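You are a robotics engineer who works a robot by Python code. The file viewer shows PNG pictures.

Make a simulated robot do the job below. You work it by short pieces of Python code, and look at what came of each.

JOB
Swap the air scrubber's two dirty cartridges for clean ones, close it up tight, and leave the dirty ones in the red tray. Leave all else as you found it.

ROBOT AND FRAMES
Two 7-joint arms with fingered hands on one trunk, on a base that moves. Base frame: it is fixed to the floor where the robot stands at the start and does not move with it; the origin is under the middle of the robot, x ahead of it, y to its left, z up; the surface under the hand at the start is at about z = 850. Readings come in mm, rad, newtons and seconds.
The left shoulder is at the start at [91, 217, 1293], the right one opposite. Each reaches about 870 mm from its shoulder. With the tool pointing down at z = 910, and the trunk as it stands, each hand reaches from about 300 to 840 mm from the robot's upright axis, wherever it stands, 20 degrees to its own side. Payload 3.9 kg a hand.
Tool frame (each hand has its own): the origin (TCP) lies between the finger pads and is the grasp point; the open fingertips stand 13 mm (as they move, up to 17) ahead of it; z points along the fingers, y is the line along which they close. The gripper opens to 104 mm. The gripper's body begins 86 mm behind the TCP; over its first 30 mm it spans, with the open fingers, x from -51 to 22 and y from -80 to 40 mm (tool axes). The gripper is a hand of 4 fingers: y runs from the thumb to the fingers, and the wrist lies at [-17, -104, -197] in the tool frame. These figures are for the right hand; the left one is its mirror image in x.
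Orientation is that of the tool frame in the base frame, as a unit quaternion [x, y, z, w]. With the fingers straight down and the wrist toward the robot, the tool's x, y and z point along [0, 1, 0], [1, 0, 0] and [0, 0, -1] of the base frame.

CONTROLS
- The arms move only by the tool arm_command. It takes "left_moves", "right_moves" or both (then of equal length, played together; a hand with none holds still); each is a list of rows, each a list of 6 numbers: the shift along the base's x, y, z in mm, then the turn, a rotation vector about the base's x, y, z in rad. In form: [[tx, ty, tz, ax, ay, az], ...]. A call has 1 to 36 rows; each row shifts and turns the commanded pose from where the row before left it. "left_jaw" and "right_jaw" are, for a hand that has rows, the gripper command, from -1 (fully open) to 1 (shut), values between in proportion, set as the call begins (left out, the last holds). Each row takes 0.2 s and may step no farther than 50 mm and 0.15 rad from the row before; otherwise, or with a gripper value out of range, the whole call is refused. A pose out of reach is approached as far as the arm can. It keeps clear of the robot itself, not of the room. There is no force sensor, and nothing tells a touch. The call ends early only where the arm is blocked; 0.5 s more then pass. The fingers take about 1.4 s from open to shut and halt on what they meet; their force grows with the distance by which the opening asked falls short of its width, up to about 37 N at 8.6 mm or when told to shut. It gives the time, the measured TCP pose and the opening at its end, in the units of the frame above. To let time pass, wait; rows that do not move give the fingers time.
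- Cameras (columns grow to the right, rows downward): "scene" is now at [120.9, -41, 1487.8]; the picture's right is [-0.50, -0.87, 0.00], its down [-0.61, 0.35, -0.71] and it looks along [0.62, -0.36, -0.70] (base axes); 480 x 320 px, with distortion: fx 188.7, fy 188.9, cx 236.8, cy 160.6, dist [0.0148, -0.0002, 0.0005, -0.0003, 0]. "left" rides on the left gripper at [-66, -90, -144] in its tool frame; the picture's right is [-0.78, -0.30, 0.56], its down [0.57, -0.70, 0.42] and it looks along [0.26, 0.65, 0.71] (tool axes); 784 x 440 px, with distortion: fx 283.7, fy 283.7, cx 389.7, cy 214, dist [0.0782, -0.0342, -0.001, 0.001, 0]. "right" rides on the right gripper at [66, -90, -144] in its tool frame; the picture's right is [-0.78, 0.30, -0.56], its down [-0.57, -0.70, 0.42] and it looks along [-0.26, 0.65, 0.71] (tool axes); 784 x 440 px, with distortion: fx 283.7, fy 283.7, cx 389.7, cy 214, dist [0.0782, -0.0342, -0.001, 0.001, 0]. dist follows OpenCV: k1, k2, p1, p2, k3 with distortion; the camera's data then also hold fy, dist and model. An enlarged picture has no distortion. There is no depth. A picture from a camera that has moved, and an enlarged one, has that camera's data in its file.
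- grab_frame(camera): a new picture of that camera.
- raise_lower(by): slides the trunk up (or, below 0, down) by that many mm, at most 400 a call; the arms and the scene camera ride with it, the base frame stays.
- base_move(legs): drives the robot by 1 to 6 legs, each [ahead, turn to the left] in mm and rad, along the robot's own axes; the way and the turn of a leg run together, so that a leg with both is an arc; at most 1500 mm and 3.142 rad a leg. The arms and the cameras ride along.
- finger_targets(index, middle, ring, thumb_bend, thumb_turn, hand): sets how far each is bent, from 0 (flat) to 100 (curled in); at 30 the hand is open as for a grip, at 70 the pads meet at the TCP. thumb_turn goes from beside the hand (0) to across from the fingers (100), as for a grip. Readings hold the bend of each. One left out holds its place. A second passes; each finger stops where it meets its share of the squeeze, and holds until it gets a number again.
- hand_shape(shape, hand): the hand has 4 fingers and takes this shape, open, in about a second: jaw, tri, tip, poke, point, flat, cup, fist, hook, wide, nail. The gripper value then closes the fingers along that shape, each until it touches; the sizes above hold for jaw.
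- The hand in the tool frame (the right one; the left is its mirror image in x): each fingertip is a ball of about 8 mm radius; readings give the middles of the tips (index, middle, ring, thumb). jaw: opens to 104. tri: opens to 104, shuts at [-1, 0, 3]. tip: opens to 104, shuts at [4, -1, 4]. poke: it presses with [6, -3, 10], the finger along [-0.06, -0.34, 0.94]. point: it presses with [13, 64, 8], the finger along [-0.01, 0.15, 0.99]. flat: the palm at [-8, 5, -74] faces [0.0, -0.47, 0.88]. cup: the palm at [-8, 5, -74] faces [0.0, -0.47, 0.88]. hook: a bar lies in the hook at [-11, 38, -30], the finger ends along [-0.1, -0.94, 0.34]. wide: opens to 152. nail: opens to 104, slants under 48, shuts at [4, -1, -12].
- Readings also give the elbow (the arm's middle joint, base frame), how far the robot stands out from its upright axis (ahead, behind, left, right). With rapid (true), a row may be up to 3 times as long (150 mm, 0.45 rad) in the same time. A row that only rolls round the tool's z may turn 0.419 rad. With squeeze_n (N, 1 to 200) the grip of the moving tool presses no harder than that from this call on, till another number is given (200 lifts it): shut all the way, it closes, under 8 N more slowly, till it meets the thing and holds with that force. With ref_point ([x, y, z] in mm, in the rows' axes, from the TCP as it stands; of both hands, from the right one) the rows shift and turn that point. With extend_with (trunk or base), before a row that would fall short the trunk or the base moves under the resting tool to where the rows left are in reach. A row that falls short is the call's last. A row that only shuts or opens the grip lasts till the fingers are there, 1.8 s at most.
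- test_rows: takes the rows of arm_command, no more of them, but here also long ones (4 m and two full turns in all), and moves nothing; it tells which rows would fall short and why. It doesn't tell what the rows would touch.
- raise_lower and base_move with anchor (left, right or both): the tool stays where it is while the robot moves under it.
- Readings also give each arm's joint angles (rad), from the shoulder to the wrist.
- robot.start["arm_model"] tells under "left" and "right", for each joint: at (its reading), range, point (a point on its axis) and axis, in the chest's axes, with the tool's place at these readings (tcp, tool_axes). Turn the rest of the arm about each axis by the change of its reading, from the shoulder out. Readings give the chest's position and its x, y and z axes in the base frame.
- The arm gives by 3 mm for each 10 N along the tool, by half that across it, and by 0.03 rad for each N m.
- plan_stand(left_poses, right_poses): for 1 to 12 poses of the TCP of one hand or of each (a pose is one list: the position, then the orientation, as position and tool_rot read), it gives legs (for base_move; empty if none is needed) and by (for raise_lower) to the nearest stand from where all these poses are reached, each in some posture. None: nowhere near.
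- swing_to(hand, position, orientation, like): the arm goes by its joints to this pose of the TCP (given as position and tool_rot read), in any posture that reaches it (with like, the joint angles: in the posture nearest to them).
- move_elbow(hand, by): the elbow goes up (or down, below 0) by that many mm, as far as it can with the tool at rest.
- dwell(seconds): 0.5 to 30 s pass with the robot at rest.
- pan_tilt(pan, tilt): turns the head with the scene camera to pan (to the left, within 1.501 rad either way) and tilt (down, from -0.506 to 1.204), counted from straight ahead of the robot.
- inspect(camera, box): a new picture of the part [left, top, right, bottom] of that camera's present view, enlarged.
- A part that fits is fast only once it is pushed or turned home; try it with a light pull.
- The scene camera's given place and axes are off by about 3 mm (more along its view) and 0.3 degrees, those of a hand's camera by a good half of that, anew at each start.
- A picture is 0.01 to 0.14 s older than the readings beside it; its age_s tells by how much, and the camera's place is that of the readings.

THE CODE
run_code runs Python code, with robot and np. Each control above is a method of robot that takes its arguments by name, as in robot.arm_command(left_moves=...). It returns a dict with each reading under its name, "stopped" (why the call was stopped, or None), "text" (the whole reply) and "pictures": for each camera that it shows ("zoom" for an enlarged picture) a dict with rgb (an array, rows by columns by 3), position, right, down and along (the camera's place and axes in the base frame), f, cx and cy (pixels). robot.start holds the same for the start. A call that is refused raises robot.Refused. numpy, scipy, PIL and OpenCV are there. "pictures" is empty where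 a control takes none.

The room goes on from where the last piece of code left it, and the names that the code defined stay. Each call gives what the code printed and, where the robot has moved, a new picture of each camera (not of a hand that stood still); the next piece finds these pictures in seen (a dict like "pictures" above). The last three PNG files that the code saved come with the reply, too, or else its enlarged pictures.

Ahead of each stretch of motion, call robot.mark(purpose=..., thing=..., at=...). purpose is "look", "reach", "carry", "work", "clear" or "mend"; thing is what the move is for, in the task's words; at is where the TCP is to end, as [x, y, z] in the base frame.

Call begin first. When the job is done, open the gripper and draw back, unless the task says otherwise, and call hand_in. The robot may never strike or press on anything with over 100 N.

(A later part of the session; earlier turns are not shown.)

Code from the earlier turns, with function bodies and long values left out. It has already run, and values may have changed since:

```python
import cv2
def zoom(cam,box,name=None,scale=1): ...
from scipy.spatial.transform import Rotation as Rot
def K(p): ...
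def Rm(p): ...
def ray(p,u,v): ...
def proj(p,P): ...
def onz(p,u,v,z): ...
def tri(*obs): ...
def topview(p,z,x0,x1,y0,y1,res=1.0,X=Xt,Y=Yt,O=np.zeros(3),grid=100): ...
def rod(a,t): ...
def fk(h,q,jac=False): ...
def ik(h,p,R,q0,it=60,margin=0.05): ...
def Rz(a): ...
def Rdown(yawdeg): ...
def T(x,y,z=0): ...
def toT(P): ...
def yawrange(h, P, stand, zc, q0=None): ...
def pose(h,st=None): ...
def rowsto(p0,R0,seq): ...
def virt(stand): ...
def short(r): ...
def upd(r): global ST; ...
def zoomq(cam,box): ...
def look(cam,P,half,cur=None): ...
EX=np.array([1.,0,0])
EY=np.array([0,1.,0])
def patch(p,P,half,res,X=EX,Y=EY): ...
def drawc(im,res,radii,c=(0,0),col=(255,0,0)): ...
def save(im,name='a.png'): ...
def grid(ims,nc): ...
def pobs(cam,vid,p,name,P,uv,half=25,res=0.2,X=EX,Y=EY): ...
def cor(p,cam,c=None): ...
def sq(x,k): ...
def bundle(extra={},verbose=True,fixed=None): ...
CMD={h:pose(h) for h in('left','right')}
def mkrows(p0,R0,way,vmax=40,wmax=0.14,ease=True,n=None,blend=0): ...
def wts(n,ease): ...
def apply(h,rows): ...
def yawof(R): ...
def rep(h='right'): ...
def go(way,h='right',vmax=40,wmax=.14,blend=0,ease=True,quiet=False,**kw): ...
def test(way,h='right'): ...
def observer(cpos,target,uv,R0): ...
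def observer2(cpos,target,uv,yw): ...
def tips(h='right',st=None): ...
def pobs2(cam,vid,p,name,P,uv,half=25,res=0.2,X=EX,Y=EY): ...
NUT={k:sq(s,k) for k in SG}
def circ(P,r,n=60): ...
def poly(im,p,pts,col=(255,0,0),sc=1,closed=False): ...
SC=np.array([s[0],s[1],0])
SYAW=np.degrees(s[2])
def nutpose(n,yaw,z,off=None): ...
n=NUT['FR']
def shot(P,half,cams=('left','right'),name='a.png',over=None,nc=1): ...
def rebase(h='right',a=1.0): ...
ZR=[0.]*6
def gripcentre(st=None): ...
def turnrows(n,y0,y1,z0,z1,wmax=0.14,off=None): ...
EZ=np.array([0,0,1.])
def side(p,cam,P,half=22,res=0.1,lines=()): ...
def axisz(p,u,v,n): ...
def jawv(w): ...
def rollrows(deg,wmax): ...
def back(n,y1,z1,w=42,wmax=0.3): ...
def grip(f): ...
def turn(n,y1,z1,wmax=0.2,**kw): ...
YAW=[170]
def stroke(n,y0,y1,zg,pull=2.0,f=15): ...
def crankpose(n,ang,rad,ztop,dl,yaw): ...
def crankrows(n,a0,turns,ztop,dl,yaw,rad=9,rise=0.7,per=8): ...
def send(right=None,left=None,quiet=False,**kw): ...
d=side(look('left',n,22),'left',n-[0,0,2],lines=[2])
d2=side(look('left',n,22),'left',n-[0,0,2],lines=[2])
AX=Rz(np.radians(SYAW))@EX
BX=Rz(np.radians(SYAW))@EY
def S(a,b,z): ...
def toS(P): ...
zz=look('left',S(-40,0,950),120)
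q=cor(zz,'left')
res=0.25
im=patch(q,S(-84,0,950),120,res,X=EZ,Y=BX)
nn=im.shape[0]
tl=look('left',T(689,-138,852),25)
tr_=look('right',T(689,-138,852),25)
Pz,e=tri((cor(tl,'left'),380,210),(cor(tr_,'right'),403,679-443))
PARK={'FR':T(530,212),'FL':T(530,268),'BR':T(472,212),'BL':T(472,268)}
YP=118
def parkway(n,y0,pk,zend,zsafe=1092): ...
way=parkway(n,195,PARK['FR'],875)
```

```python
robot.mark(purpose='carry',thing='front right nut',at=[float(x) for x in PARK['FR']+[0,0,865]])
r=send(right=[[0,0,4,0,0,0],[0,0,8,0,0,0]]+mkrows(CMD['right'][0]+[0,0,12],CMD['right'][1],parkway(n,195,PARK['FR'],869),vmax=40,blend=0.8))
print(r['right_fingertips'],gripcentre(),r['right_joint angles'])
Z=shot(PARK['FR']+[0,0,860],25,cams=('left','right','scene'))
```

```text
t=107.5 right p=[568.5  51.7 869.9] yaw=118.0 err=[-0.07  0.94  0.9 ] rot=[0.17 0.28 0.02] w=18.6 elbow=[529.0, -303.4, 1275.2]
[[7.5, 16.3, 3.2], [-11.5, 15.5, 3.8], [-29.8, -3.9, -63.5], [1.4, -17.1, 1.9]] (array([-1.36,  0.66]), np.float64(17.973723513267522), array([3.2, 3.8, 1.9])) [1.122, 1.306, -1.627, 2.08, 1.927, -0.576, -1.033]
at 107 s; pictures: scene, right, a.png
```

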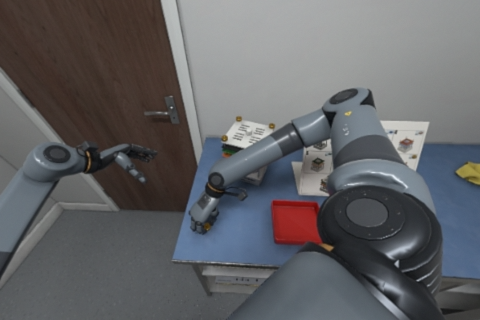

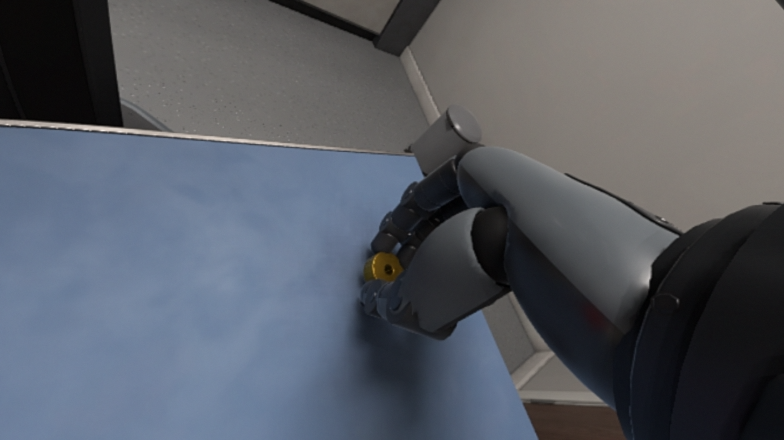

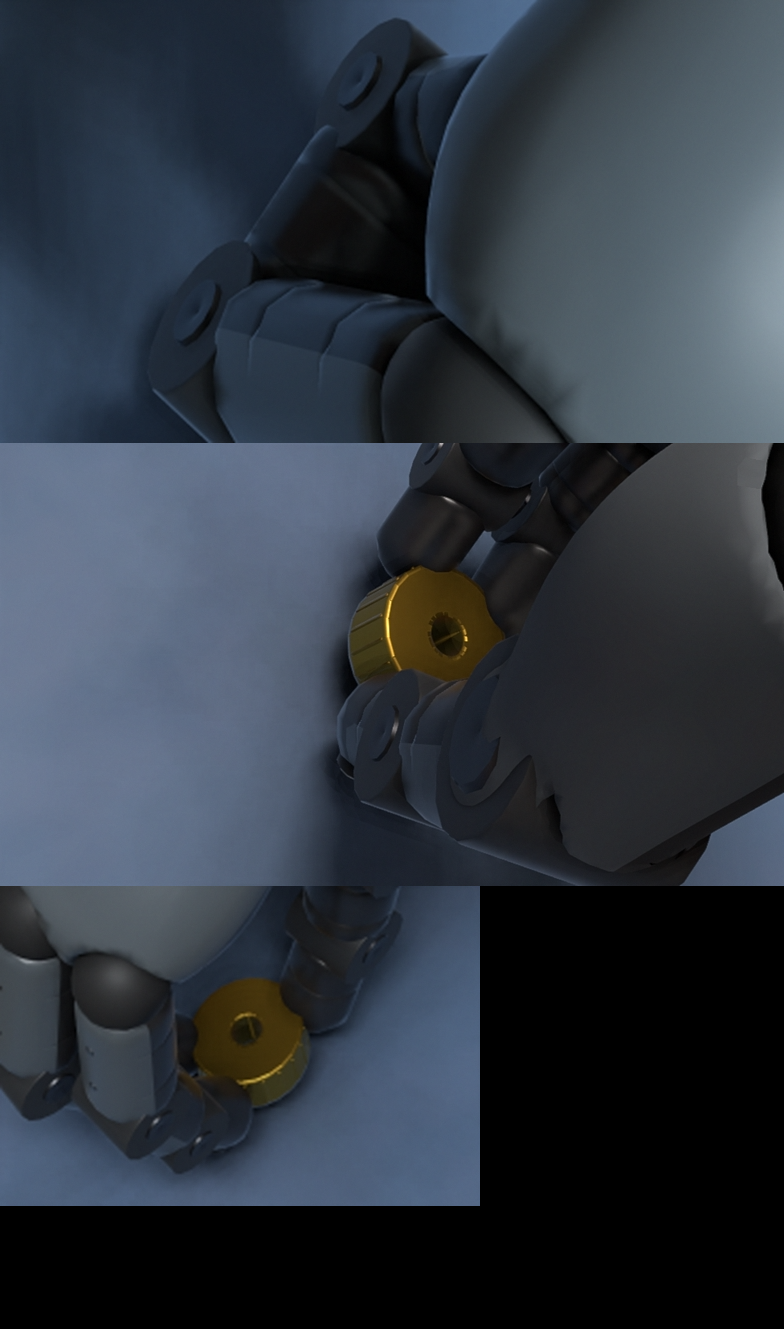

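```python
r=send(right=[[0,0,-3.5,0,0,0],[0,0,-2,0,0,0]])
PICK={}
PICK['FR']=(CMD['right'][0].copy(),pose('right')[0])
Z=shot(PARK['FR']+[0,0,857],22,cams=('right','scene'))
n=NUT['FL']
def reachway(n,y1,z,y0=None):
    p0=CMD['right'][0];y0=YP if y0 is None else y0
    return [(p0+[0,0,40],Rdown(y0)),(T(670,150,1075),Rdown(y0+(y1-y0)*0.35)),(nutpose(n,y1,1095)[0]*0.9+0.1*T(670,150,1095),Rdown(y1+(y0-y1)*0.1)),nutpose(n,y1,z)]
for y0 in(-120,-130,-140):
    print(y0,test(reachway(n,y0,1062)+[nutpose(n,y,1062) for y in range(y0+20,261,20)]))
```

```text
t=108.0 right p=[568.2  50.7 864.8] yaw=118.1 err=[-0.37 -0.06  1.3 ] rot=[0.31 0.19 0.13] w=19.0 elbow=[535.1, -298.1, 1275.2]
-120 right hand would fall short: row 22, 23 (row 22: joint 6, 7 at its end (1 is at the shoulder); short by 1.0 mm and 0.332 rad; another posture of the a
-130 right hand would fall short: row 22, 23 (row 22: joint 6, 7 at its end (1 is at the shoulder); short by 3.0 mm and 0.14 rad; another posture of the ar
-140 right hand would fall short: row 23, 24 (row 23: joint 6, 7 at its end (1 is at the shoulder); short by 1.0 mm and 0.332 rad; another posture of the a
at 108 s; pictures: scene, right, a.png
```

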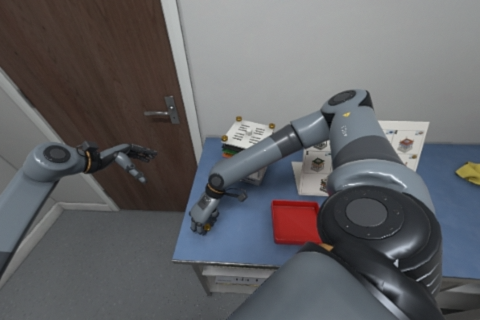

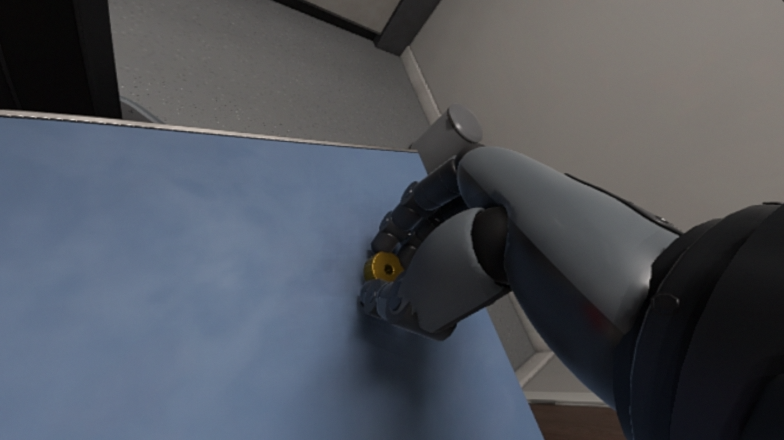

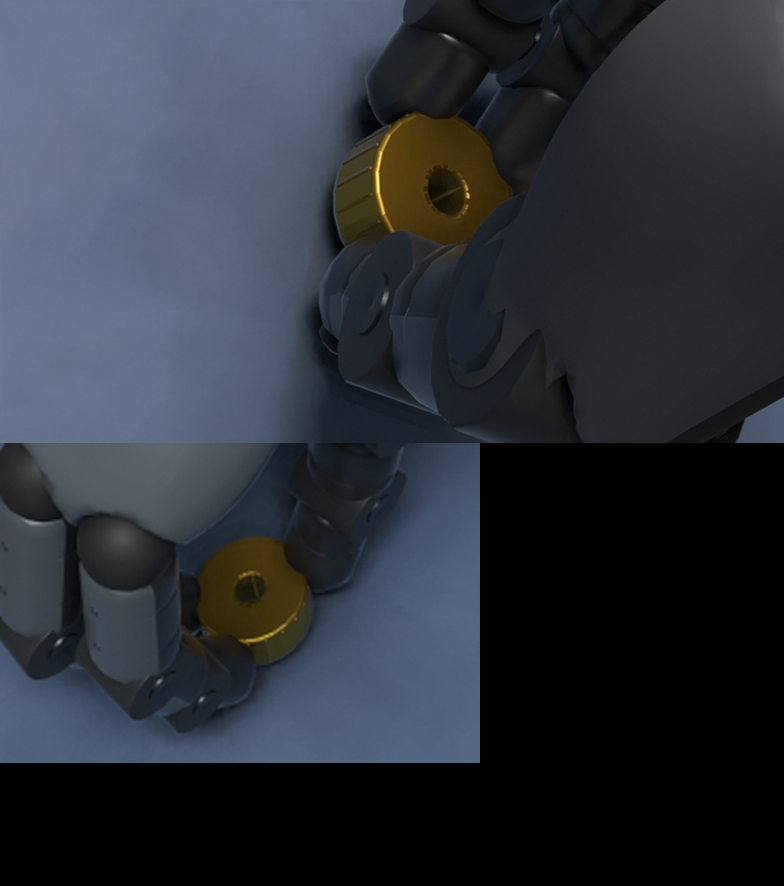

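```python
def mkrows(p0,R0,way,vmax=40,wmax=0.14,ease=True,n=None,blend=0):
    ps=[p0]+[np.array(w[0],float) for w in way];Rs=[R0]+[w[1] for w in way];segR=[]
    for i in range(len(way)):
        rv=Rot.from_matrix(Rs[i+1]@Rs[i].T).as_rotvec();v=way[i][2] if len(way[i])>2 else vmax
        L=max(np.linalg.norm(ps[i+1]-ps[i])/v,np.linalg.norm(rv)/wmax,1e-6);segR.append((rv,L))
    cum=np.r_[0,np.cumsum([x[1] for x in segR])];tot=cum[-1]
    def at(u):
        u=min(max(u,0),tot);i=min(np.searchsorted(cum,u,side='right')-1,len(way)-1);f=(u-cum[i])/segR[i][1]
        return ps[i]+(ps[i+1]-ps[i])*f,Rot.from_rotvec(segR[i][0]*f).as_matrix()@Rs[i]
    if n is None:
        n=1
        while wts(n,ease).max()*tot>1.0001:n+=1
    seq=[]
    for u in np.cumsum(wts(n,ease))*tot:
        p,R=at(u);b=min(blend,u,tot-u)
        if b>1e-6: p=np.mean([at(u+d)[0] for d in np.linspace(-b,b,9)],0)
        seq.append((p,R))
    return rowsto(p0,R0,seq)
def test(way,h='right'):
    return short(robot.test_rows(**{h+'_moves':rowsto(*CMD[h],[w[:2] for w in way])}))
def reachway(n,y1,z,y0=None,mid=None):
    p0=CMD['right'][0];y0=YP if y0 is None else y0;mid=T(670,150,1085) if mid is None else mid
    pn=nutpose(n,y1,z)[0];near=pn+0.15*(mid-pn);near[2]=1100
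    return [(p0+[0,0,25],Rdown(y0),18),(mid,Rdown(y0+(y1-y0)*0.4)),(near,Rdown(y1+(y0-y1)*0.15)),(np.r_[pn[:2],1082],Rdown(y1+(y0-y1)*0.05),15),(pn,Rdown(y1),10)]
robot.mark(purpose='clear',thing='front right nut',at=[float(x) for x in CMD['right'][0]])
r=send(right=[ZR],right_jaw=jawv(42),quiet=True)
n=NUT['FL'];way=reachway(n,-135,1062.5);print(test(way))
robot.mark(purpose='reach',thing='front left nut',at=[float(n[0]),float(n[1]),1062])
r=go(way,wmax=0.149,blend=0.7);YAW[0]=-135
print(r['right_joint angles'])
ZZ={k:look('right',NUT[k],22) for k in('FL','FR')}
ims=[drawc(patch(cor(ZZ['FL'],'right'),NUT['FL'],25,0.2),0.2,[3.4,12.5])]
save(grid(ims+[side(look('left',n,22),'left',n-[0,0,2],lines=[2])],2))
Z=shot(PARK['FR']+[0,0,857],22,cams=('scene',),name='b.png')
```

```text
every row is in reach
t=116.8 right p=[ 803.   -68.7 1063.5] yaw=-134.9 err=[-0.14  0.41  1.  ] rot=[-0.04 -0.11  0.08] w=42.5 elbow=[563.0, -107.8, 1390.0]
[1.89, 0.75, -2.377, 1.059, 2.41, -1.731, 3.009]
at 117 s; pictures: scene, right, a.png, b.png
```

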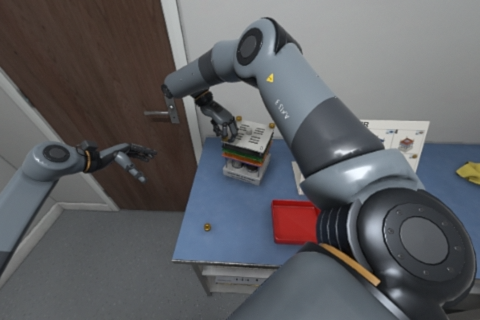

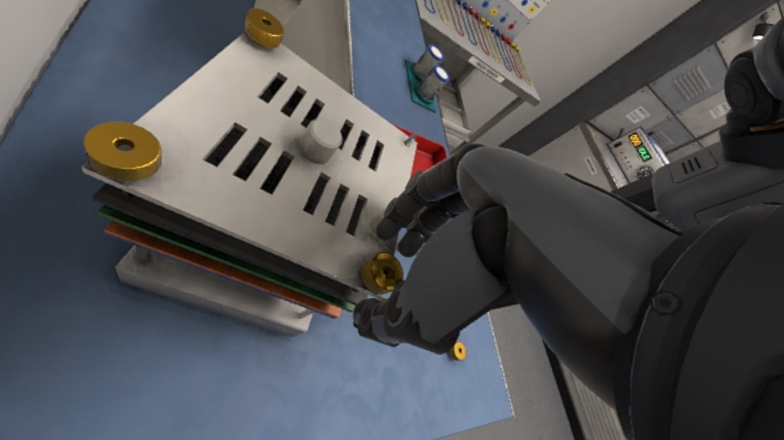

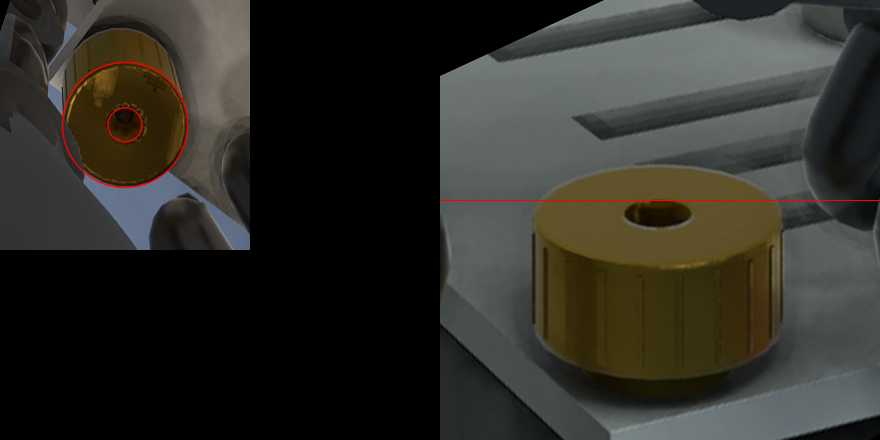

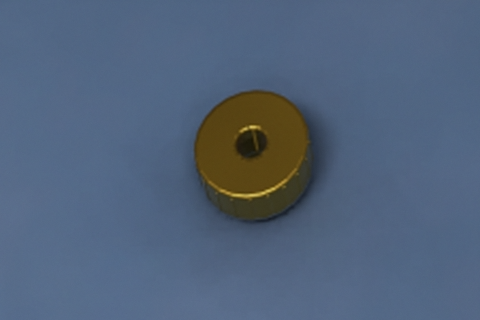

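```python
from scipy.ndimage import map_coordinates,gaussian_filter
def fitcirc(im,res,radii,search=5,wts_=None):
    g=gaussian_filter(im.astype(float),(1,1,0));n=im.shape[0];c0=(n-1)/2
    gy,gx=np.gradient(g,axis=(0,1));a=np.linspace(0,2*np.pi,72,endpoint=False)
    def score(u,v):
        s=0
        for r in radii:
            x=u[:,None]+r/res*np.cos(a);y=v[:,None]+r/res*np.sin(a);m=0
            for ch in range(3):
                m=m+(map_coordinates(gx[...,ch],[y,x],order=1)*np.cos(a)+map_coordinates(gy[...,ch],[y,x],order=1)*np.sin(a))**2
            s=s+np.sqrt(np.sqrt(m)).mean(1)
        return s
    best=(c0,c0)
    for span,step in((search/res,1.5),(2,0.25)):
        U,V=np.meshgrid(np.arange(-span,span+1e-6,step)+best[0],np.arange(-span,span+1e-6,step)+best[1]);U=U.ravel();V=V.ravel()
        k=np.argmax(score(U,V));best=(U[k],V[k])
    return best
PEND=[]
def nutobs(cam,vid,keys,name='b.png'):
    ims=[];PEND.clear();cur=robot.grab_frame(camera=cam)['pictures'][cam]
    for k in keys:
        z=look(cam,NUT[k],22,cur)
        if z is None: continue
        im=patch(cor(z,cam),NUT[k],25,0.2);uv=fitcirc(im,0.2,[3.4,12.1]);PEND.append((cam,vid,z,k,NUT[k],uv))
        ims.append(drawc(im,0.2,[3.4,12.1],c=(-(uv[1]-124.5)*0.2,-(uv[0]-124.5)*0.2)));print(k,-(np.array(uv)[::-1]-124.5)*0.2)
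    save(grid(ims,4),name)
nutobs('right','right3',['FL','BL','BR'])
def back(n,y1,z1,w=42,wmax=0.38):
    y0=YAW[0];up=[[0,0,1.5,0,0,0]]
    rows=up+rollrows(y1-y0,wmax)
    keep=CMD['right'];apply('right',rows);last=rowsto(*CMD['right'],[nutpose(n,y1,z1)]);CMD['right']=keep
    r=send(right=rows+last,right_jaw=jawv(w),quiet=True);YAW[0]=y1;return r
OFF=np.array([-0.7,0.7,0])
s0=side(look('left',n,22),'left',n-[0,0,2],lines=[2])
robot.mark(purpose='work',thing='front left nut',at=[float(n[0]),float(n[1]),1066])
rebase(a=0.5)
r=send(right=rowsto(*CMD['right'],[nutpose(n,-135,1061.8)])+[ZR]*3,right_jaw=1,squeeze_n=20);print(gripcentre())
r=turn(n,215,1062.8,wmax=0.24);print(gripcentre(),r['right_joint angles'])
d=side(look('left',n,22),'left',n-[0,0,2],lines=[2])
save(grid([s0,d],2))
```

```text
FL [-0.05 -0.5 ]
BL [ 0.05 -0.25]
BR [ 0.2  -0.05]
t=118.0 right p=[ 802.9  -70.2 1061.5] yaw=-134.7 err=[-0.45 -0.74 -0.3 ] rot=[0.13 0.32 0.33] w=21.8 elbow=[565.5, -109.3, 1386.6]
(array([2.22, 0.31]), np.float64(20.618942331273036), array([4.1, 3.9, 2.9]))
t=124.0 right p=[ 803.3  -69.7 1061.6] yaw=-144.8 err=[-0.04 -0.07 -1.2 ] rot=[0.31 0.1  0.23] w=17.9 elbow=[577.5, -168.1, 1327.4]
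(array([-0.89,  0.3 ]), np.float64(17.51208015962441), array([3.1, 3. , 1.7])) [1.555, 0.918, -1.669, 1.028, 2.005, -1.995, -2.972]
at 124 s; pictures: scene, right, b.png, a.png
```

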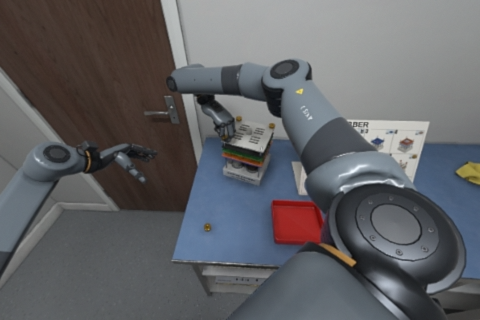

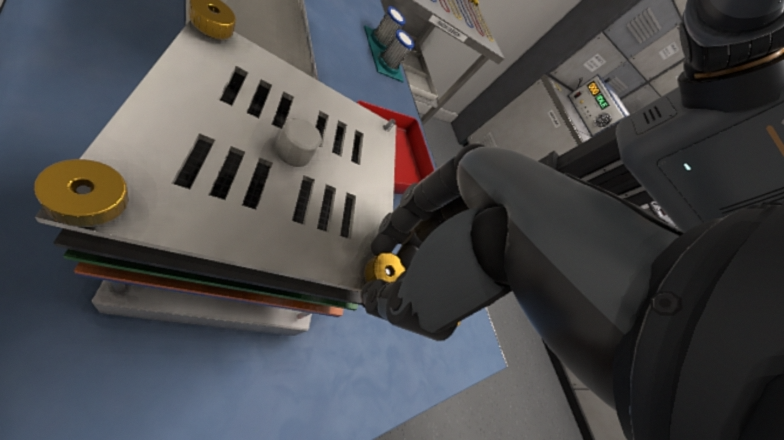

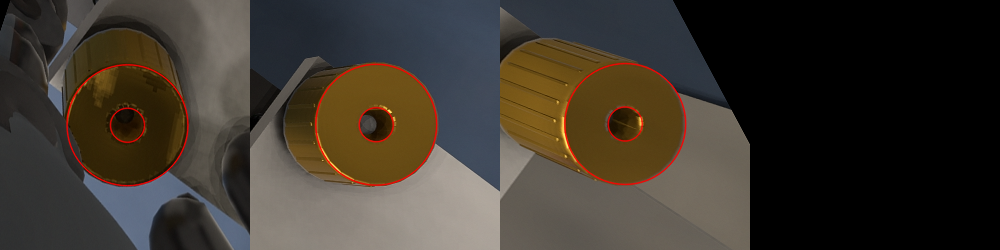

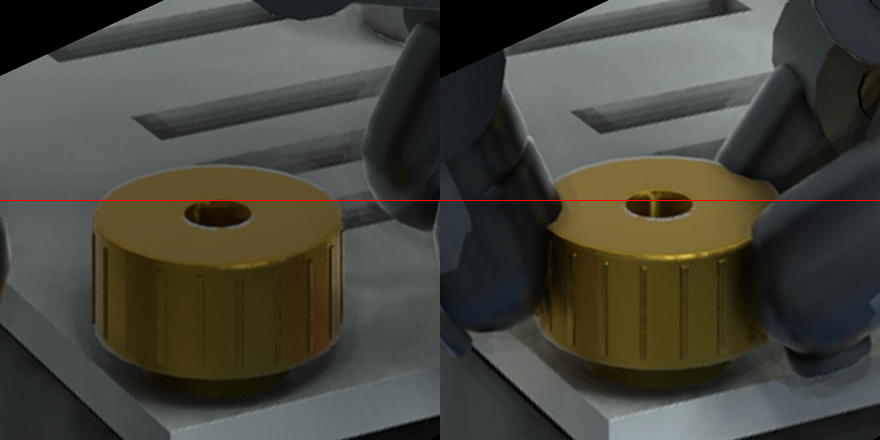

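```python
for o in PEND: pobs2(*o)
z2=look('left',S(-40,0,950),120)
def face(z,P=S(-82,55,1010),half=60,res=0.15):
    return patch(cor(z,'left'),P,half,res,X=EZ,Y=BX)
f0=face(zz);f1=face(z2)
save(grid([f0[:,:600],f1[:,:600]],2))
```

```text
at 124 s; pictures: a.png
```

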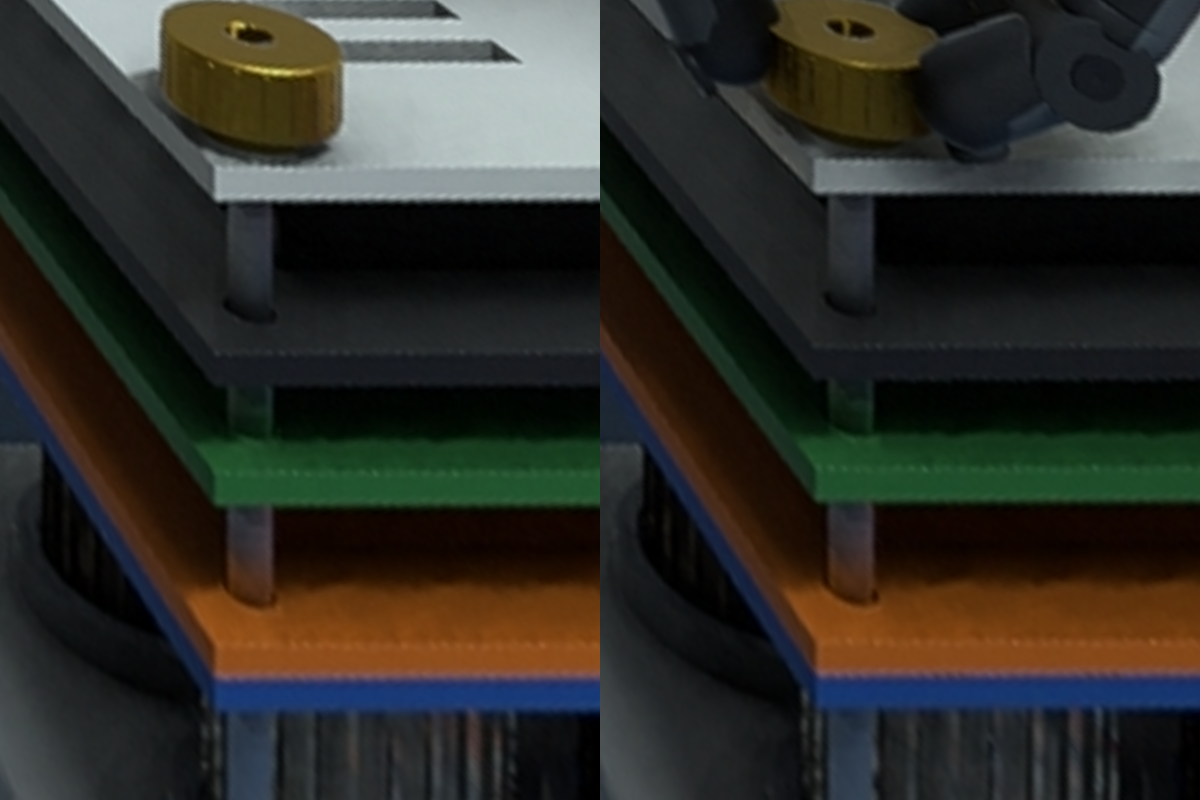

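```python
def stroke(n,y0,y1,zg,pull=0.3,f=15,verbose=True):
    back(n,y0,zg);rebase(a=0.2)
    r=grip(f);g0=gripcentre()
    r=turn(n,y1,zg+(y1-y0)/360+pull,wmax=0.24,quiet=True);g1=gripcentre()
    if verbose: rep();print('   grip',g0[0],round(g0[1],1),'->',g1[0],round(g1[1],1))
    assert 15<g1[1]<21
    return r
for i in range(1,5):
    r=stroke(n,-135,215,1062.2+0.97*i,pull=0.2 if i<4 else 3.0)
d2=side(look('left',n,22),'left',n-[0,0,0],lines=[0])
save(d2)
```

```text
t=137.0 right p=[ 802.5  -69.2 1062.8] yaw=-145.0 err=[-0.84  0.43 -1.54] rot=[-0.1   0.05 -0.03] w=15.4 elbow=[577.1, -164.3, 1330.2]
   grip [-2.36  0.65] 17.4 -> [-2.01  1.03] 16.9
t=150.0 right p=[ 802.8  -70.1 1065.4] yaw=-145.0 err=[-0.54 -0.47  0.09] rot=[ 0.1  -0.05 -0.03] w=13.4 elbow=[574.2, -165.7, 1330.3]
   grip [-0.37 -0.19] 18.0 -> [-0.81  0.38] 17.3
t=162.8 right p=[ 804.2  -72.2 1066.2] yaw=-145.3 err=[ 0.86 -2.57 -0.08] rot=[-0.36  0.06 -0.28] w=16.0 elbow=[577.1, -160.7, 1328.6]
   grip [-2.63 -0.55] 17.5 -> [-4.31  0.46] 16.8
t=175.7 right p=[ 804.1  -70.2 1070.5] yaw=-145.1 err=[ 0.76 -0.57  0.45] rot=[-0.05  0.15 -0.13] w=15.7 elbow=[574.5, -161.4, 1335.8]
   grip [-1.71  0.82] 17.9 -> [-2.59  1.05] 17.5
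at 176 s; pictures: scene, right, a.png
```

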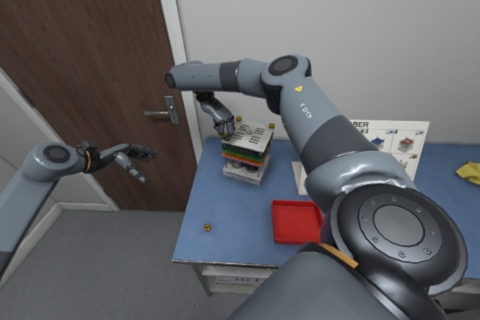

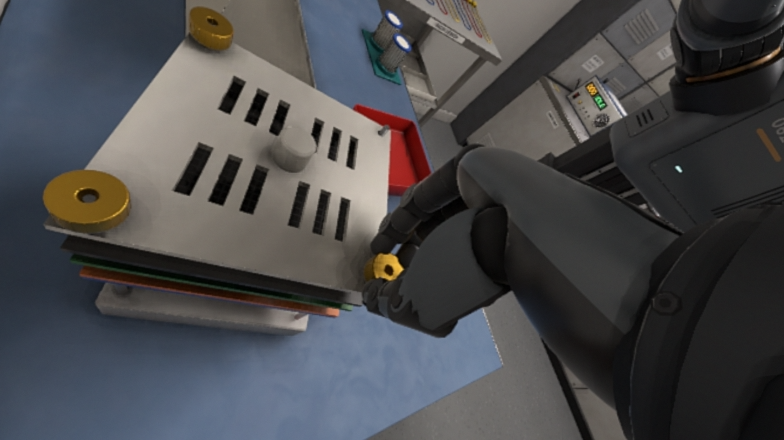

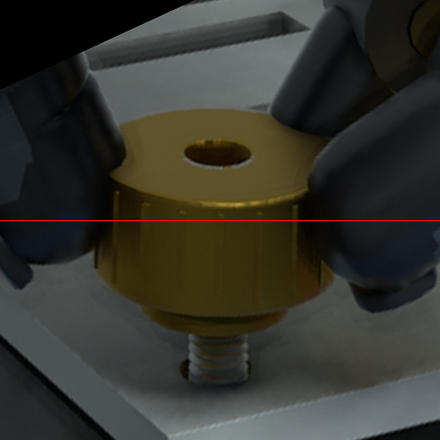

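```python
print([toT(t) for t in tips('left')])
def park(k):
    n=NUT[k];y0=YAW[0];pk=PARK[k]
    robot.mark(purpose='carry',thing={'FL':'front left','FR':'front right','BL':'back left','BR':'back right'}[k]+' nut',at=[float(x) for x in pk+[0,0,864]])
    p0=CMD['right'][0]
    way=[(p0+[0,0,10],Rdown(y0),7),(np.r_[p0[:2],1098],Rdown(y0),20),(T(680,150,1092),Rdown(y0+(YP-y0)*0.5)),(pk+[0,0,915],Rdown(YP)),(pk+[0,0,875],Rdown(YP),22),(pk+[0,0,863.5],Rdown(YP),7)]
    t=test(way);print(t);assert 'every' in t
    r=go(way,blend=0.7,wmax=0.149);YAW[0]=YP
    PICK[k]=(CMD['right'][0].copy(),pose('right')[0]);print(gripcentre())
park('FL')
n=NUT['BR']
for y0 in(-150,-160,-170):
    print(y0,test(reachway(n,y0,1062)+[nutpose(n,y,1062) for y in range(y0+10,171,10)]))
```

```text
[array([ 692.61,  395.23, 1057.68]), array([ 689.42,  411.87, 1040.8 ]), array([ 686.04,  431.87, 1027.21]), array([ 573.5 ,  386.09, 1057.32])]
every row is in reach
t=180.1 right p=[586.4 104.3 864.7] yaw=117.9 err=[ 1.74 -0.1   1.2 ] rot=[ 0.    0.   -0.12] w=16.5 elbow=[570.7, -203.4, 1322.2]
(array([-2.8 ,  0.34]), np.float64(17.500875577526358), array([3.7, 2.6, 1.5]))
Traceback (most recent call last):
  File "code44", line 14, in <module>
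    print(y0,test(reachway(n,y0,1062)+[nutpose(n,y,1062) for y in range(y0+10,171,10)]))
             ~~~~^^^^^^^^^^^^^^^^^^^^^^^^^^^^^^^^^^^^^^^^^^^^^^^^^^^^^^^^^^^^^^^^^^^^^^
  File "code40", line 21, in test
    return short(robot.test_rows(**{h+'_moves':rowsto(*CMD[h],[w[:2] for w in way])}))
                 ~~~~~~~~~~~~~~~^^^^^^^^^^^^^^^^^^^^^^^^^^^^^^^^^^^^^^^^^^^^^^^^^^^^^
Refused: the rows must be a list of 1 to 36 entries
at 180 s; pictures: scene, right
```

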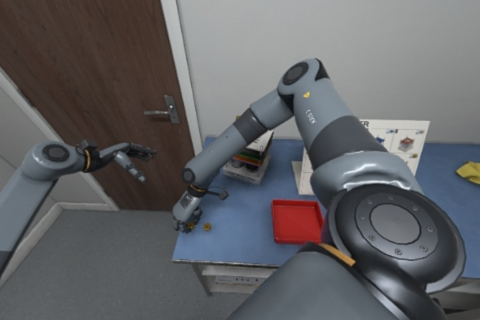

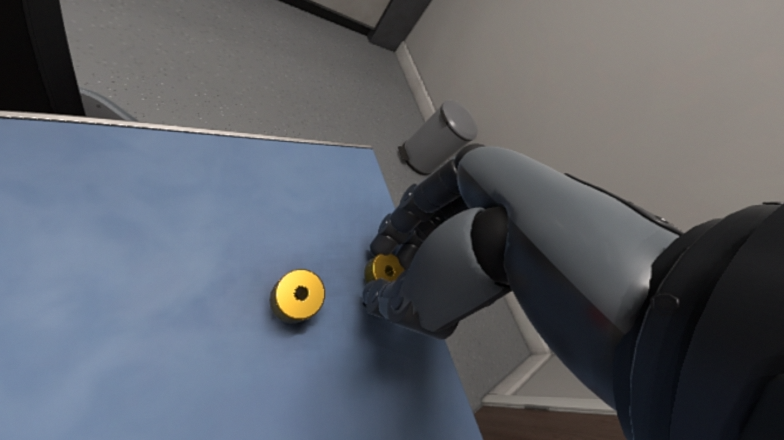

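```python
MIDR=T(690,110,1090)
for y0 in(-140,-155,-170):
    ys=list(range(y0+30,90,30))+[100,110,120,130,140,150,160]
    print(y0,len(ys)+5,test(reachway(n,y0,1062,mid=MIDR)+[nutpose(n,y,1062) for y in ys]))
```

```text
-140 19 right hand would fall short: row 16, 17, 18, 19 (row 16: joint 6 at its end (1 is at the shoulder); short by 3.0 mm and 0.175 rad; no clear posture re
-155 20 right hand would fall short: row 17, 18, 19, 20 (row 17: joint 6 at its end (1 is at the shoulder); short by 2.0 mm and 0.175 rad; no clear posture re
-170 20 right hand would fall short: row 5, 6, 17, 18, 19, 20 (row 5: joint 6 at its end (1 is at the shoulder); short by 12.0 mm and 0.14 rad; no clear postu
at 180 s; pictures: scene
```

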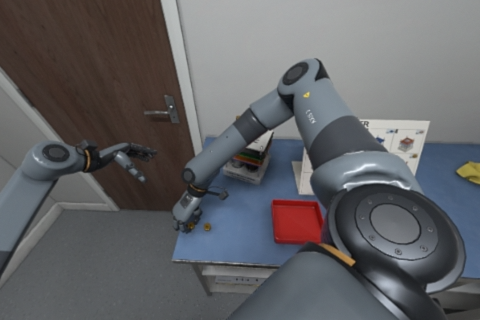

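```python
robot.mark(purpose='clear',thing='front left nut',at=[float(x) for x in CMD['right'][0]])
r=send(right=[ZR],right_jaw=jawv(42),quiet=True)
way=reachway(n,-152,1062.5,mid=MIDR);print(test(way+[nutpose(n,y,1062) for y in list(range(-120,101,30))+[118]]))
robot.mark(purpose='reach',thing='back right nut',at=[float(n[0]),float(n[1]),1062])
r=go(way,wmax=0.149,blend=0.7);YAW[0]=-152
print(r['right_joint angles'])
nutobs('right','right4',['BR'])
save(side(look('left',n,22),'left',n-[0,0,2],lines=[2]))
```

```text
every row is in reach
t=190.1 right p=[ 833.3 -268.9 1061.8] yaw=-151.8 err=[ 0.53  1.62 -0.7 ] rot=[0.06 0.1  0.15] w=41.9 elbow=[567.8, -214.5, 1318.5]
[1.485, 1.068, -1.843, 0.738, 1.951, -1.962, 2.922]
BR [-0.45 -1.2 ]
at 190 s; pictures: scene, right, b.png, a.png
```

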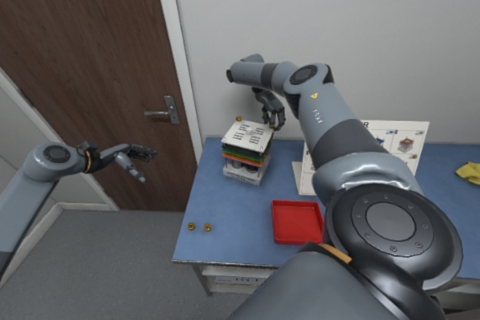

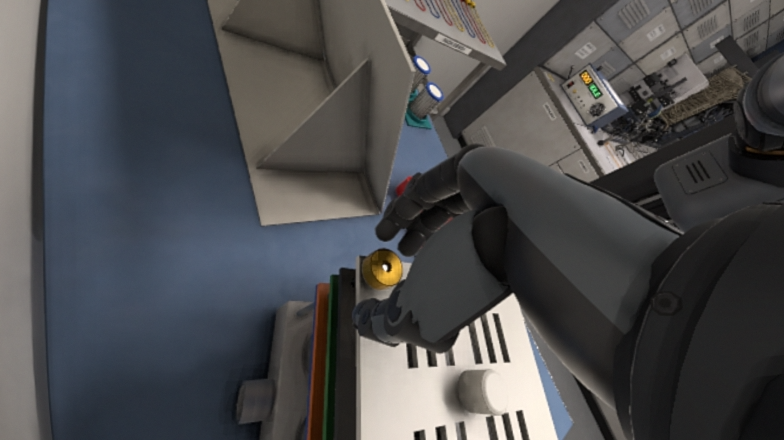

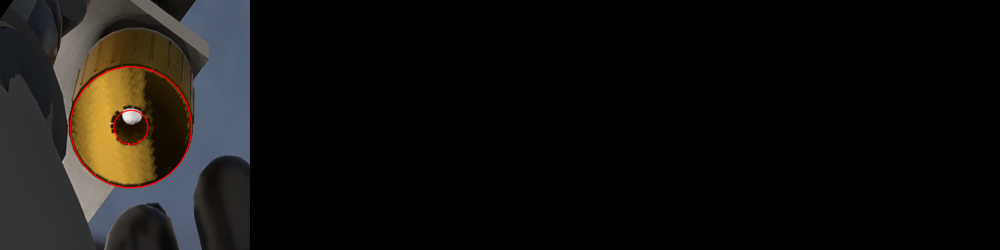

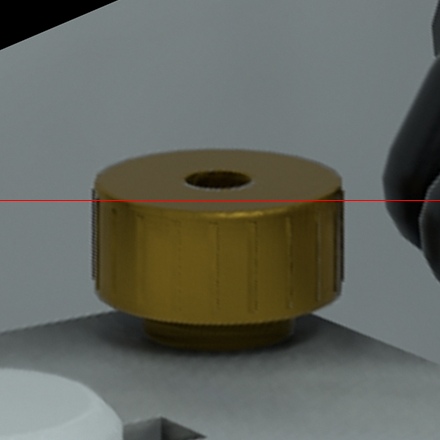

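```python
for o in PEND: pobs2(*o)
n=NUT['BR']+[-0.2,-0.6,0]
robot.mark(purpose='work',thing='back right nut',at=[float(n[0]),float(n[1]),1066])
rebase(a=0.7)
r=send(right=rowsto(*CMD['right'],[nutpose(n,-152,1061.8)])+[ZR]*4,right_jaw=1,squeeze_n=20);print(gripcentre())
r=turn(n,118,1062.8,wmax=0.24);print(gripcentre(),r['right_joint angles'])
d=side(look('left',n,22),'left',n-[0,0,2],lines=[2])
save(d)
```

```text
t=191.5 right p=[ 831.9 -272.7 1062.8] yaw=-151.8 err=[-0.67 -1.58  1.  ] rot=[0.06 0.1  0.25] w=17.1 elbow=[569.0, -216.6, 1317.6]
(array([-0.89, -0.66]), np.float64(18.16973648458616), array([4.6, 4.1, 2.9]))
t=196.7 right p=[ 831.1 -270.8 1064.5] yaw=117.7 err=[-0.24  0.98  1.7 ] rot=[ 0.17 -0.19 -0.34] w=14.8 elbow=[563.9, -236.0, 1290.8]
(array([-0.73,  0.19]), np.float64(17.349964218367578), array([4.6, 3.8, 1.7])) [1.276, 1.115, -1.201, 0.337, 2.185, -1.918, -2.061]
at 197 s; pictures: scene, right, a.png
```

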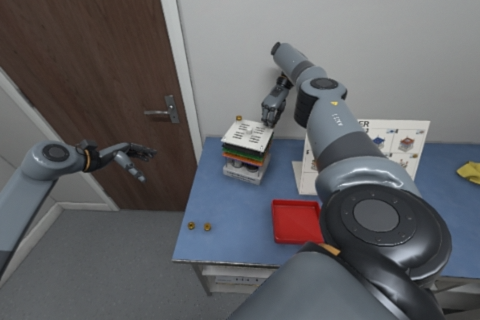

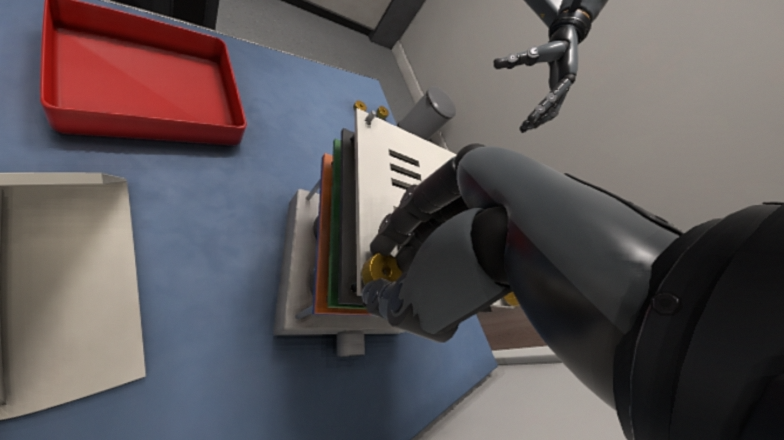

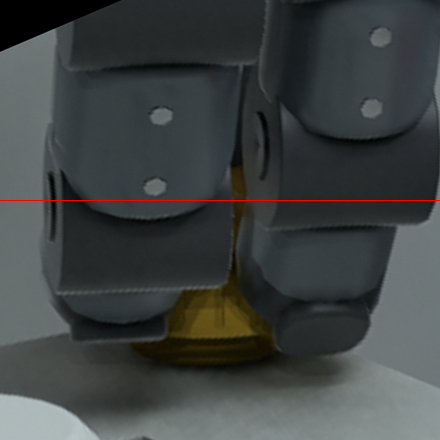

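```python
for i in range(1,6):
    r=stroke(n,-152,118,1061.9+0.75*i,pull=0.2 if i<5 else 3.0)
d2=side(look('left',n,22),'left',n-[0,0,2],lines=[2])
save(grid([d,d2],2))
Z=shot(n,20,cams=('scene',),name='b.png')
```

```text
t=207.5 right p=[ 831.2 -272.6 1064. ] yaw=117.7 err=[-0.14 -0.82  0.4 ] rot=[ 0.22 -0.42 -0.34] w=13.2 elbow=[564.5, -239.5, 1288.2]
   grip [-1.57  0.92] 17.3 -> [-1.27  0.63] 17.6
t=218.4 right p=[ 832.2 -272.  1064.8] yaw=117.7 err=[ 0.86 -0.22  0.45] rot=[ 0.08 -0.33 -0.34] w=15.8 elbow=[562.9, -241.6, 1286.7]
   grip [0.77 0.78] 18.2 -> [1.84 0.84] 17.8
t=229.6 right p=[ 830.9 -270.8 1065.3] yaw=118.0 err=[-0.44  0.98  0.2 ] rot=[ 0.42 -0.72  0.02] w=15.5 elbow=[560.4, -245.2, 1288.4]
   grip [-1.3  -0.17] 18.0 -> [-0.61  0.5 ] 17.4
t=241.3 right p=[ 831.9 -273.4 1066.3] yaw=117.8 err=[ 0.56 -1.62  0.45] rot=[ 0.33 -0.39 -0.23] w=17.6 elbow=[565.7, -236.7, 1288.2]
   grip [0.12 0.92] 17.7 -> [-0.19 -0.01] 17.6
t=252.7 right p=[ 832.4 -270.6 1068.7] yaw=117.9 err=[ 1.06  1.18 -0.7 ] rot=[ 0.17 -0.19 -0.12] w=15.9 elbow=[565.9, -237.0, 1289.0]
   grip [-0.36  0.1 ] 18.4 -> [0.57 0.15] 18.0
at 253 s; pictures: scene, right, a.png, b.png
```

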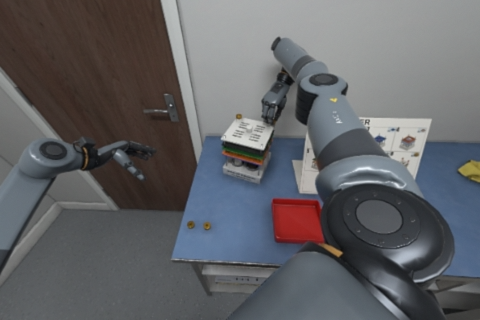

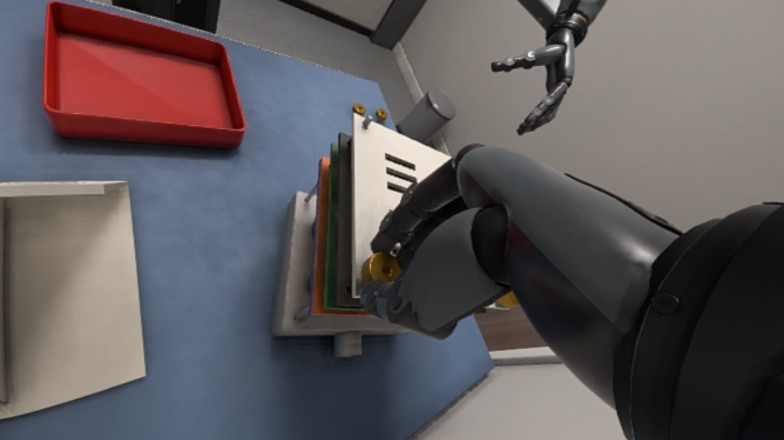

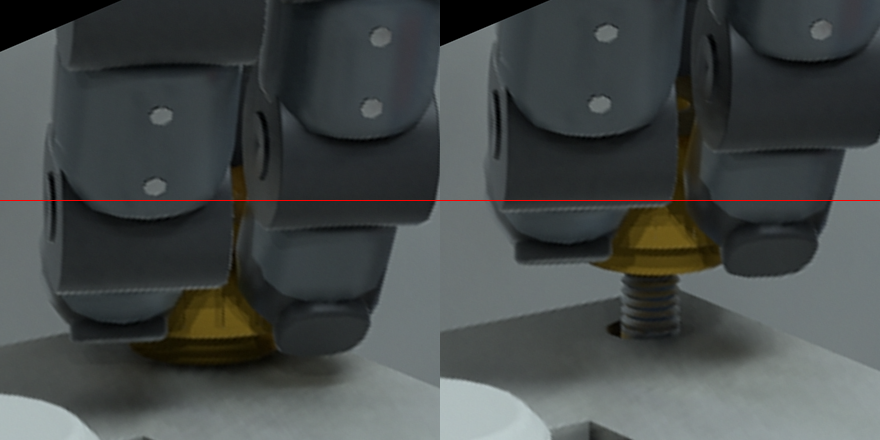

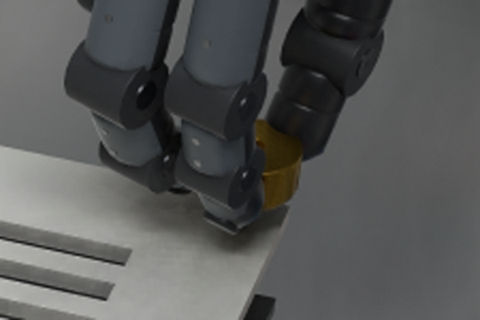

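```python
park('BR')
n=NUT['BL'];MIDB=T(690,150,1090)
for y0 in(-95,-105,-115):
    ys=list(range(y0+30,60,30))+[70,75,80,85,90,95,100]
    print(y0,len(ys)+5,test(reachway(n,y0,1062,mid=MIDB)+[nutpose(n,y,1062) for y in ys]))
```

```text
every row is in reach
t=257.7 right p=[512.8  69.8 865. ] yaw=117.9 err=[-0.21  2.38  1.5 ] rot=[-0.06 -0.25 -0.12] w=17.2 elbow=[515.4, -320.7, 1229.1]
(array([ 0.55, -0.43]), np.float64(16.87874022077547), array([4.1, 3.2, 1.6]))
-95 17 right hand would fall short: row 15, 16, 17 (row 15: the arm is stretched; short by 2.0 mm and 0.087 rad; no clear posture reaches the last pose from 
-105 17 right hand would fall short: row 15, 16, 17 (row 15: the arm is stretched; short by 1.0 mm and 0.105 rad; no clear posture reaches the last pose from 
-115 17 right hand would fall short: row 5, 6, 15, 16, 17 (row 5: the arm is stretched; short by 16.0 mm and 0.157 rad; no clear posture reaches the last pose
at 258 s; pictures: scene, right
```

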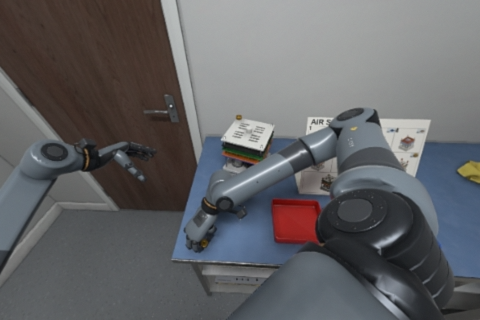

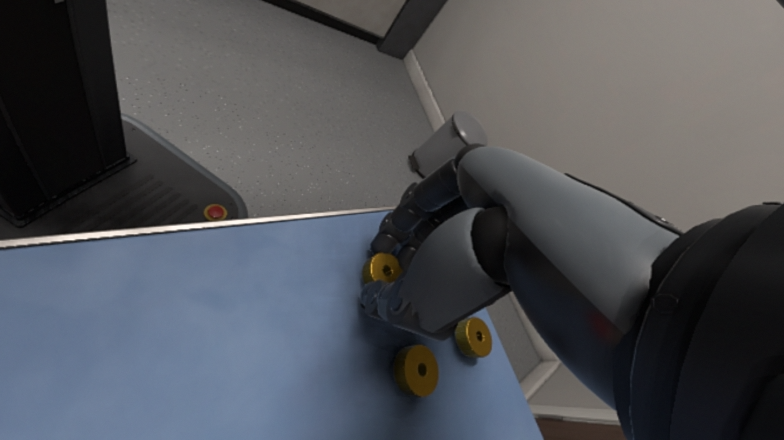

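```python
robot.mark(purpose='clear',thing='back right nut',at=[float(x) for x in CMD['right'][0]])
rebase(a=0.3)
r=send(right=[ZR],right_jaw=jawv(42),quiet=True)
way=reachway(n,-100,1062.5,mid=MIDB);t=test(way+[nutpose(n,y,1062) for y in range(-70,81,30)]);print(t);assert 'every' in t
robot.mark(purpose='reach',thing='back left nut',at=[float(n[0]),float(n[1]),1062])
r=go(way,wmax=0.149,blend=0.7);YAW[0]=-100
print(r['right_joint angles'])
nutobs('right','right5',['BL'])
s0=side(look('left',n,22),'left',n-[0,0,2],lines=[2]);save(s0)
```

```text
every row is in reach
t=265.7 right p=[ 917.9 -154.6 1063.6] yaw=-99.6 err=[-0.39 -0.05  1.1 ] rot=[ 0.23 -0.02  0.36] w=42.4 elbow=[581.9, -144.6, 1256.3]
[1.333, 0.789, -1.257, 0.648, 1.073, -1.888, 2.197]
BL [-0.25 -0.8 ]
at 266 s; pictures: scene, right, b.png, a.png
```

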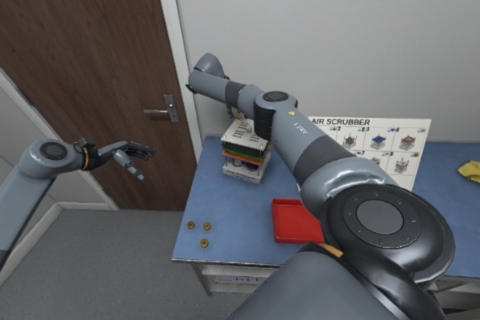

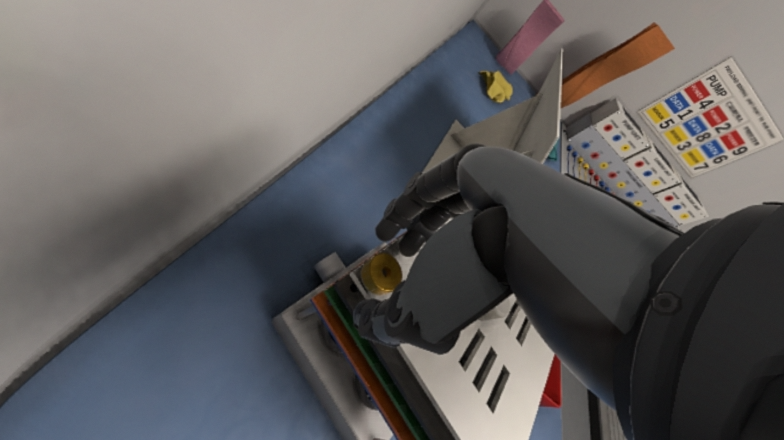

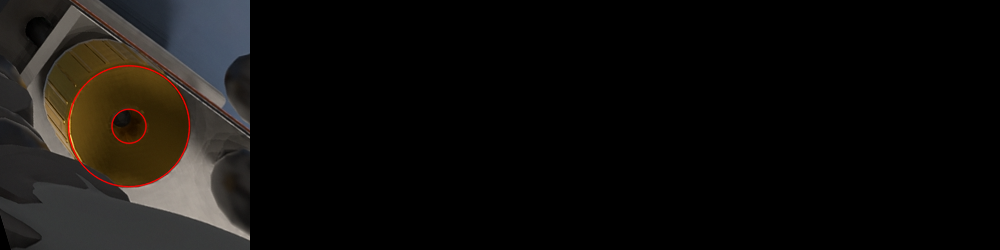

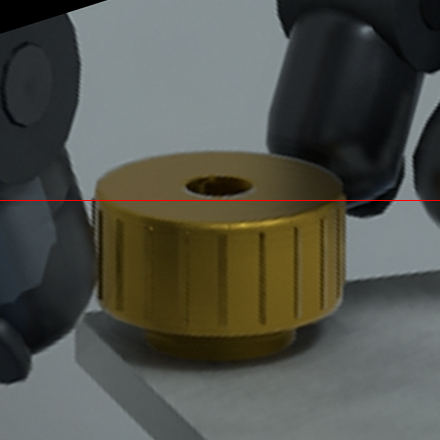

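```python
for o in PEND: pobs2(*o)
n=NUT['BL']+[-0.1,-0.4,0]
robot.mark(purpose='work',thing='back left nut',at=[float(n[0]),float(n[1]),1066])
rebase(a=0.5)
r=send(right=rowsto(*CMD['right'],[nutpose(n,-100,1061.8)])+[ZR]*4,right_jaw=1,squeeze_n=20);print(gripcentre())
r=turn(n,80,1062.4,wmax=0.24);print(gripcentre(),r['right_joint angles'])
d=side(look('left',n,22),'left',n-[0,0,2],lines=[2])
save(grid([s0,d],2))
```

```text
t=267.1 right p=[ 918.3 -154.9 1062.3] yaw=-100.1 err=[0.11 0.05 0.5 ] rot=[ 0.11 -0.01 -0.1 ] w=18.0 elbow=[580.9, -143.7, 1259.9]
(array([-1.39, -1.47]), np.float64(19.678085411050915), array([4.3, 3.2, 2.8]))
t=270.8 right p=[ 917.7 -156.3 1061.6] yaw=80.0 err=[ 1.13 -0.22 -0.8 ] rot=[ 0.33 -0.14  0.02] w=13.3 elbow=[562.5, -236.6, 1271.3]
(array([-0.88,  0.48]), np.float64(17.114273063839107), array([3.9, 3.6, 3.8])) [1.187, 1.068, -0.86, 0.599, 1.97, -1.445, -1.26]
at 271 s; pictures: scene, right, a.png
```

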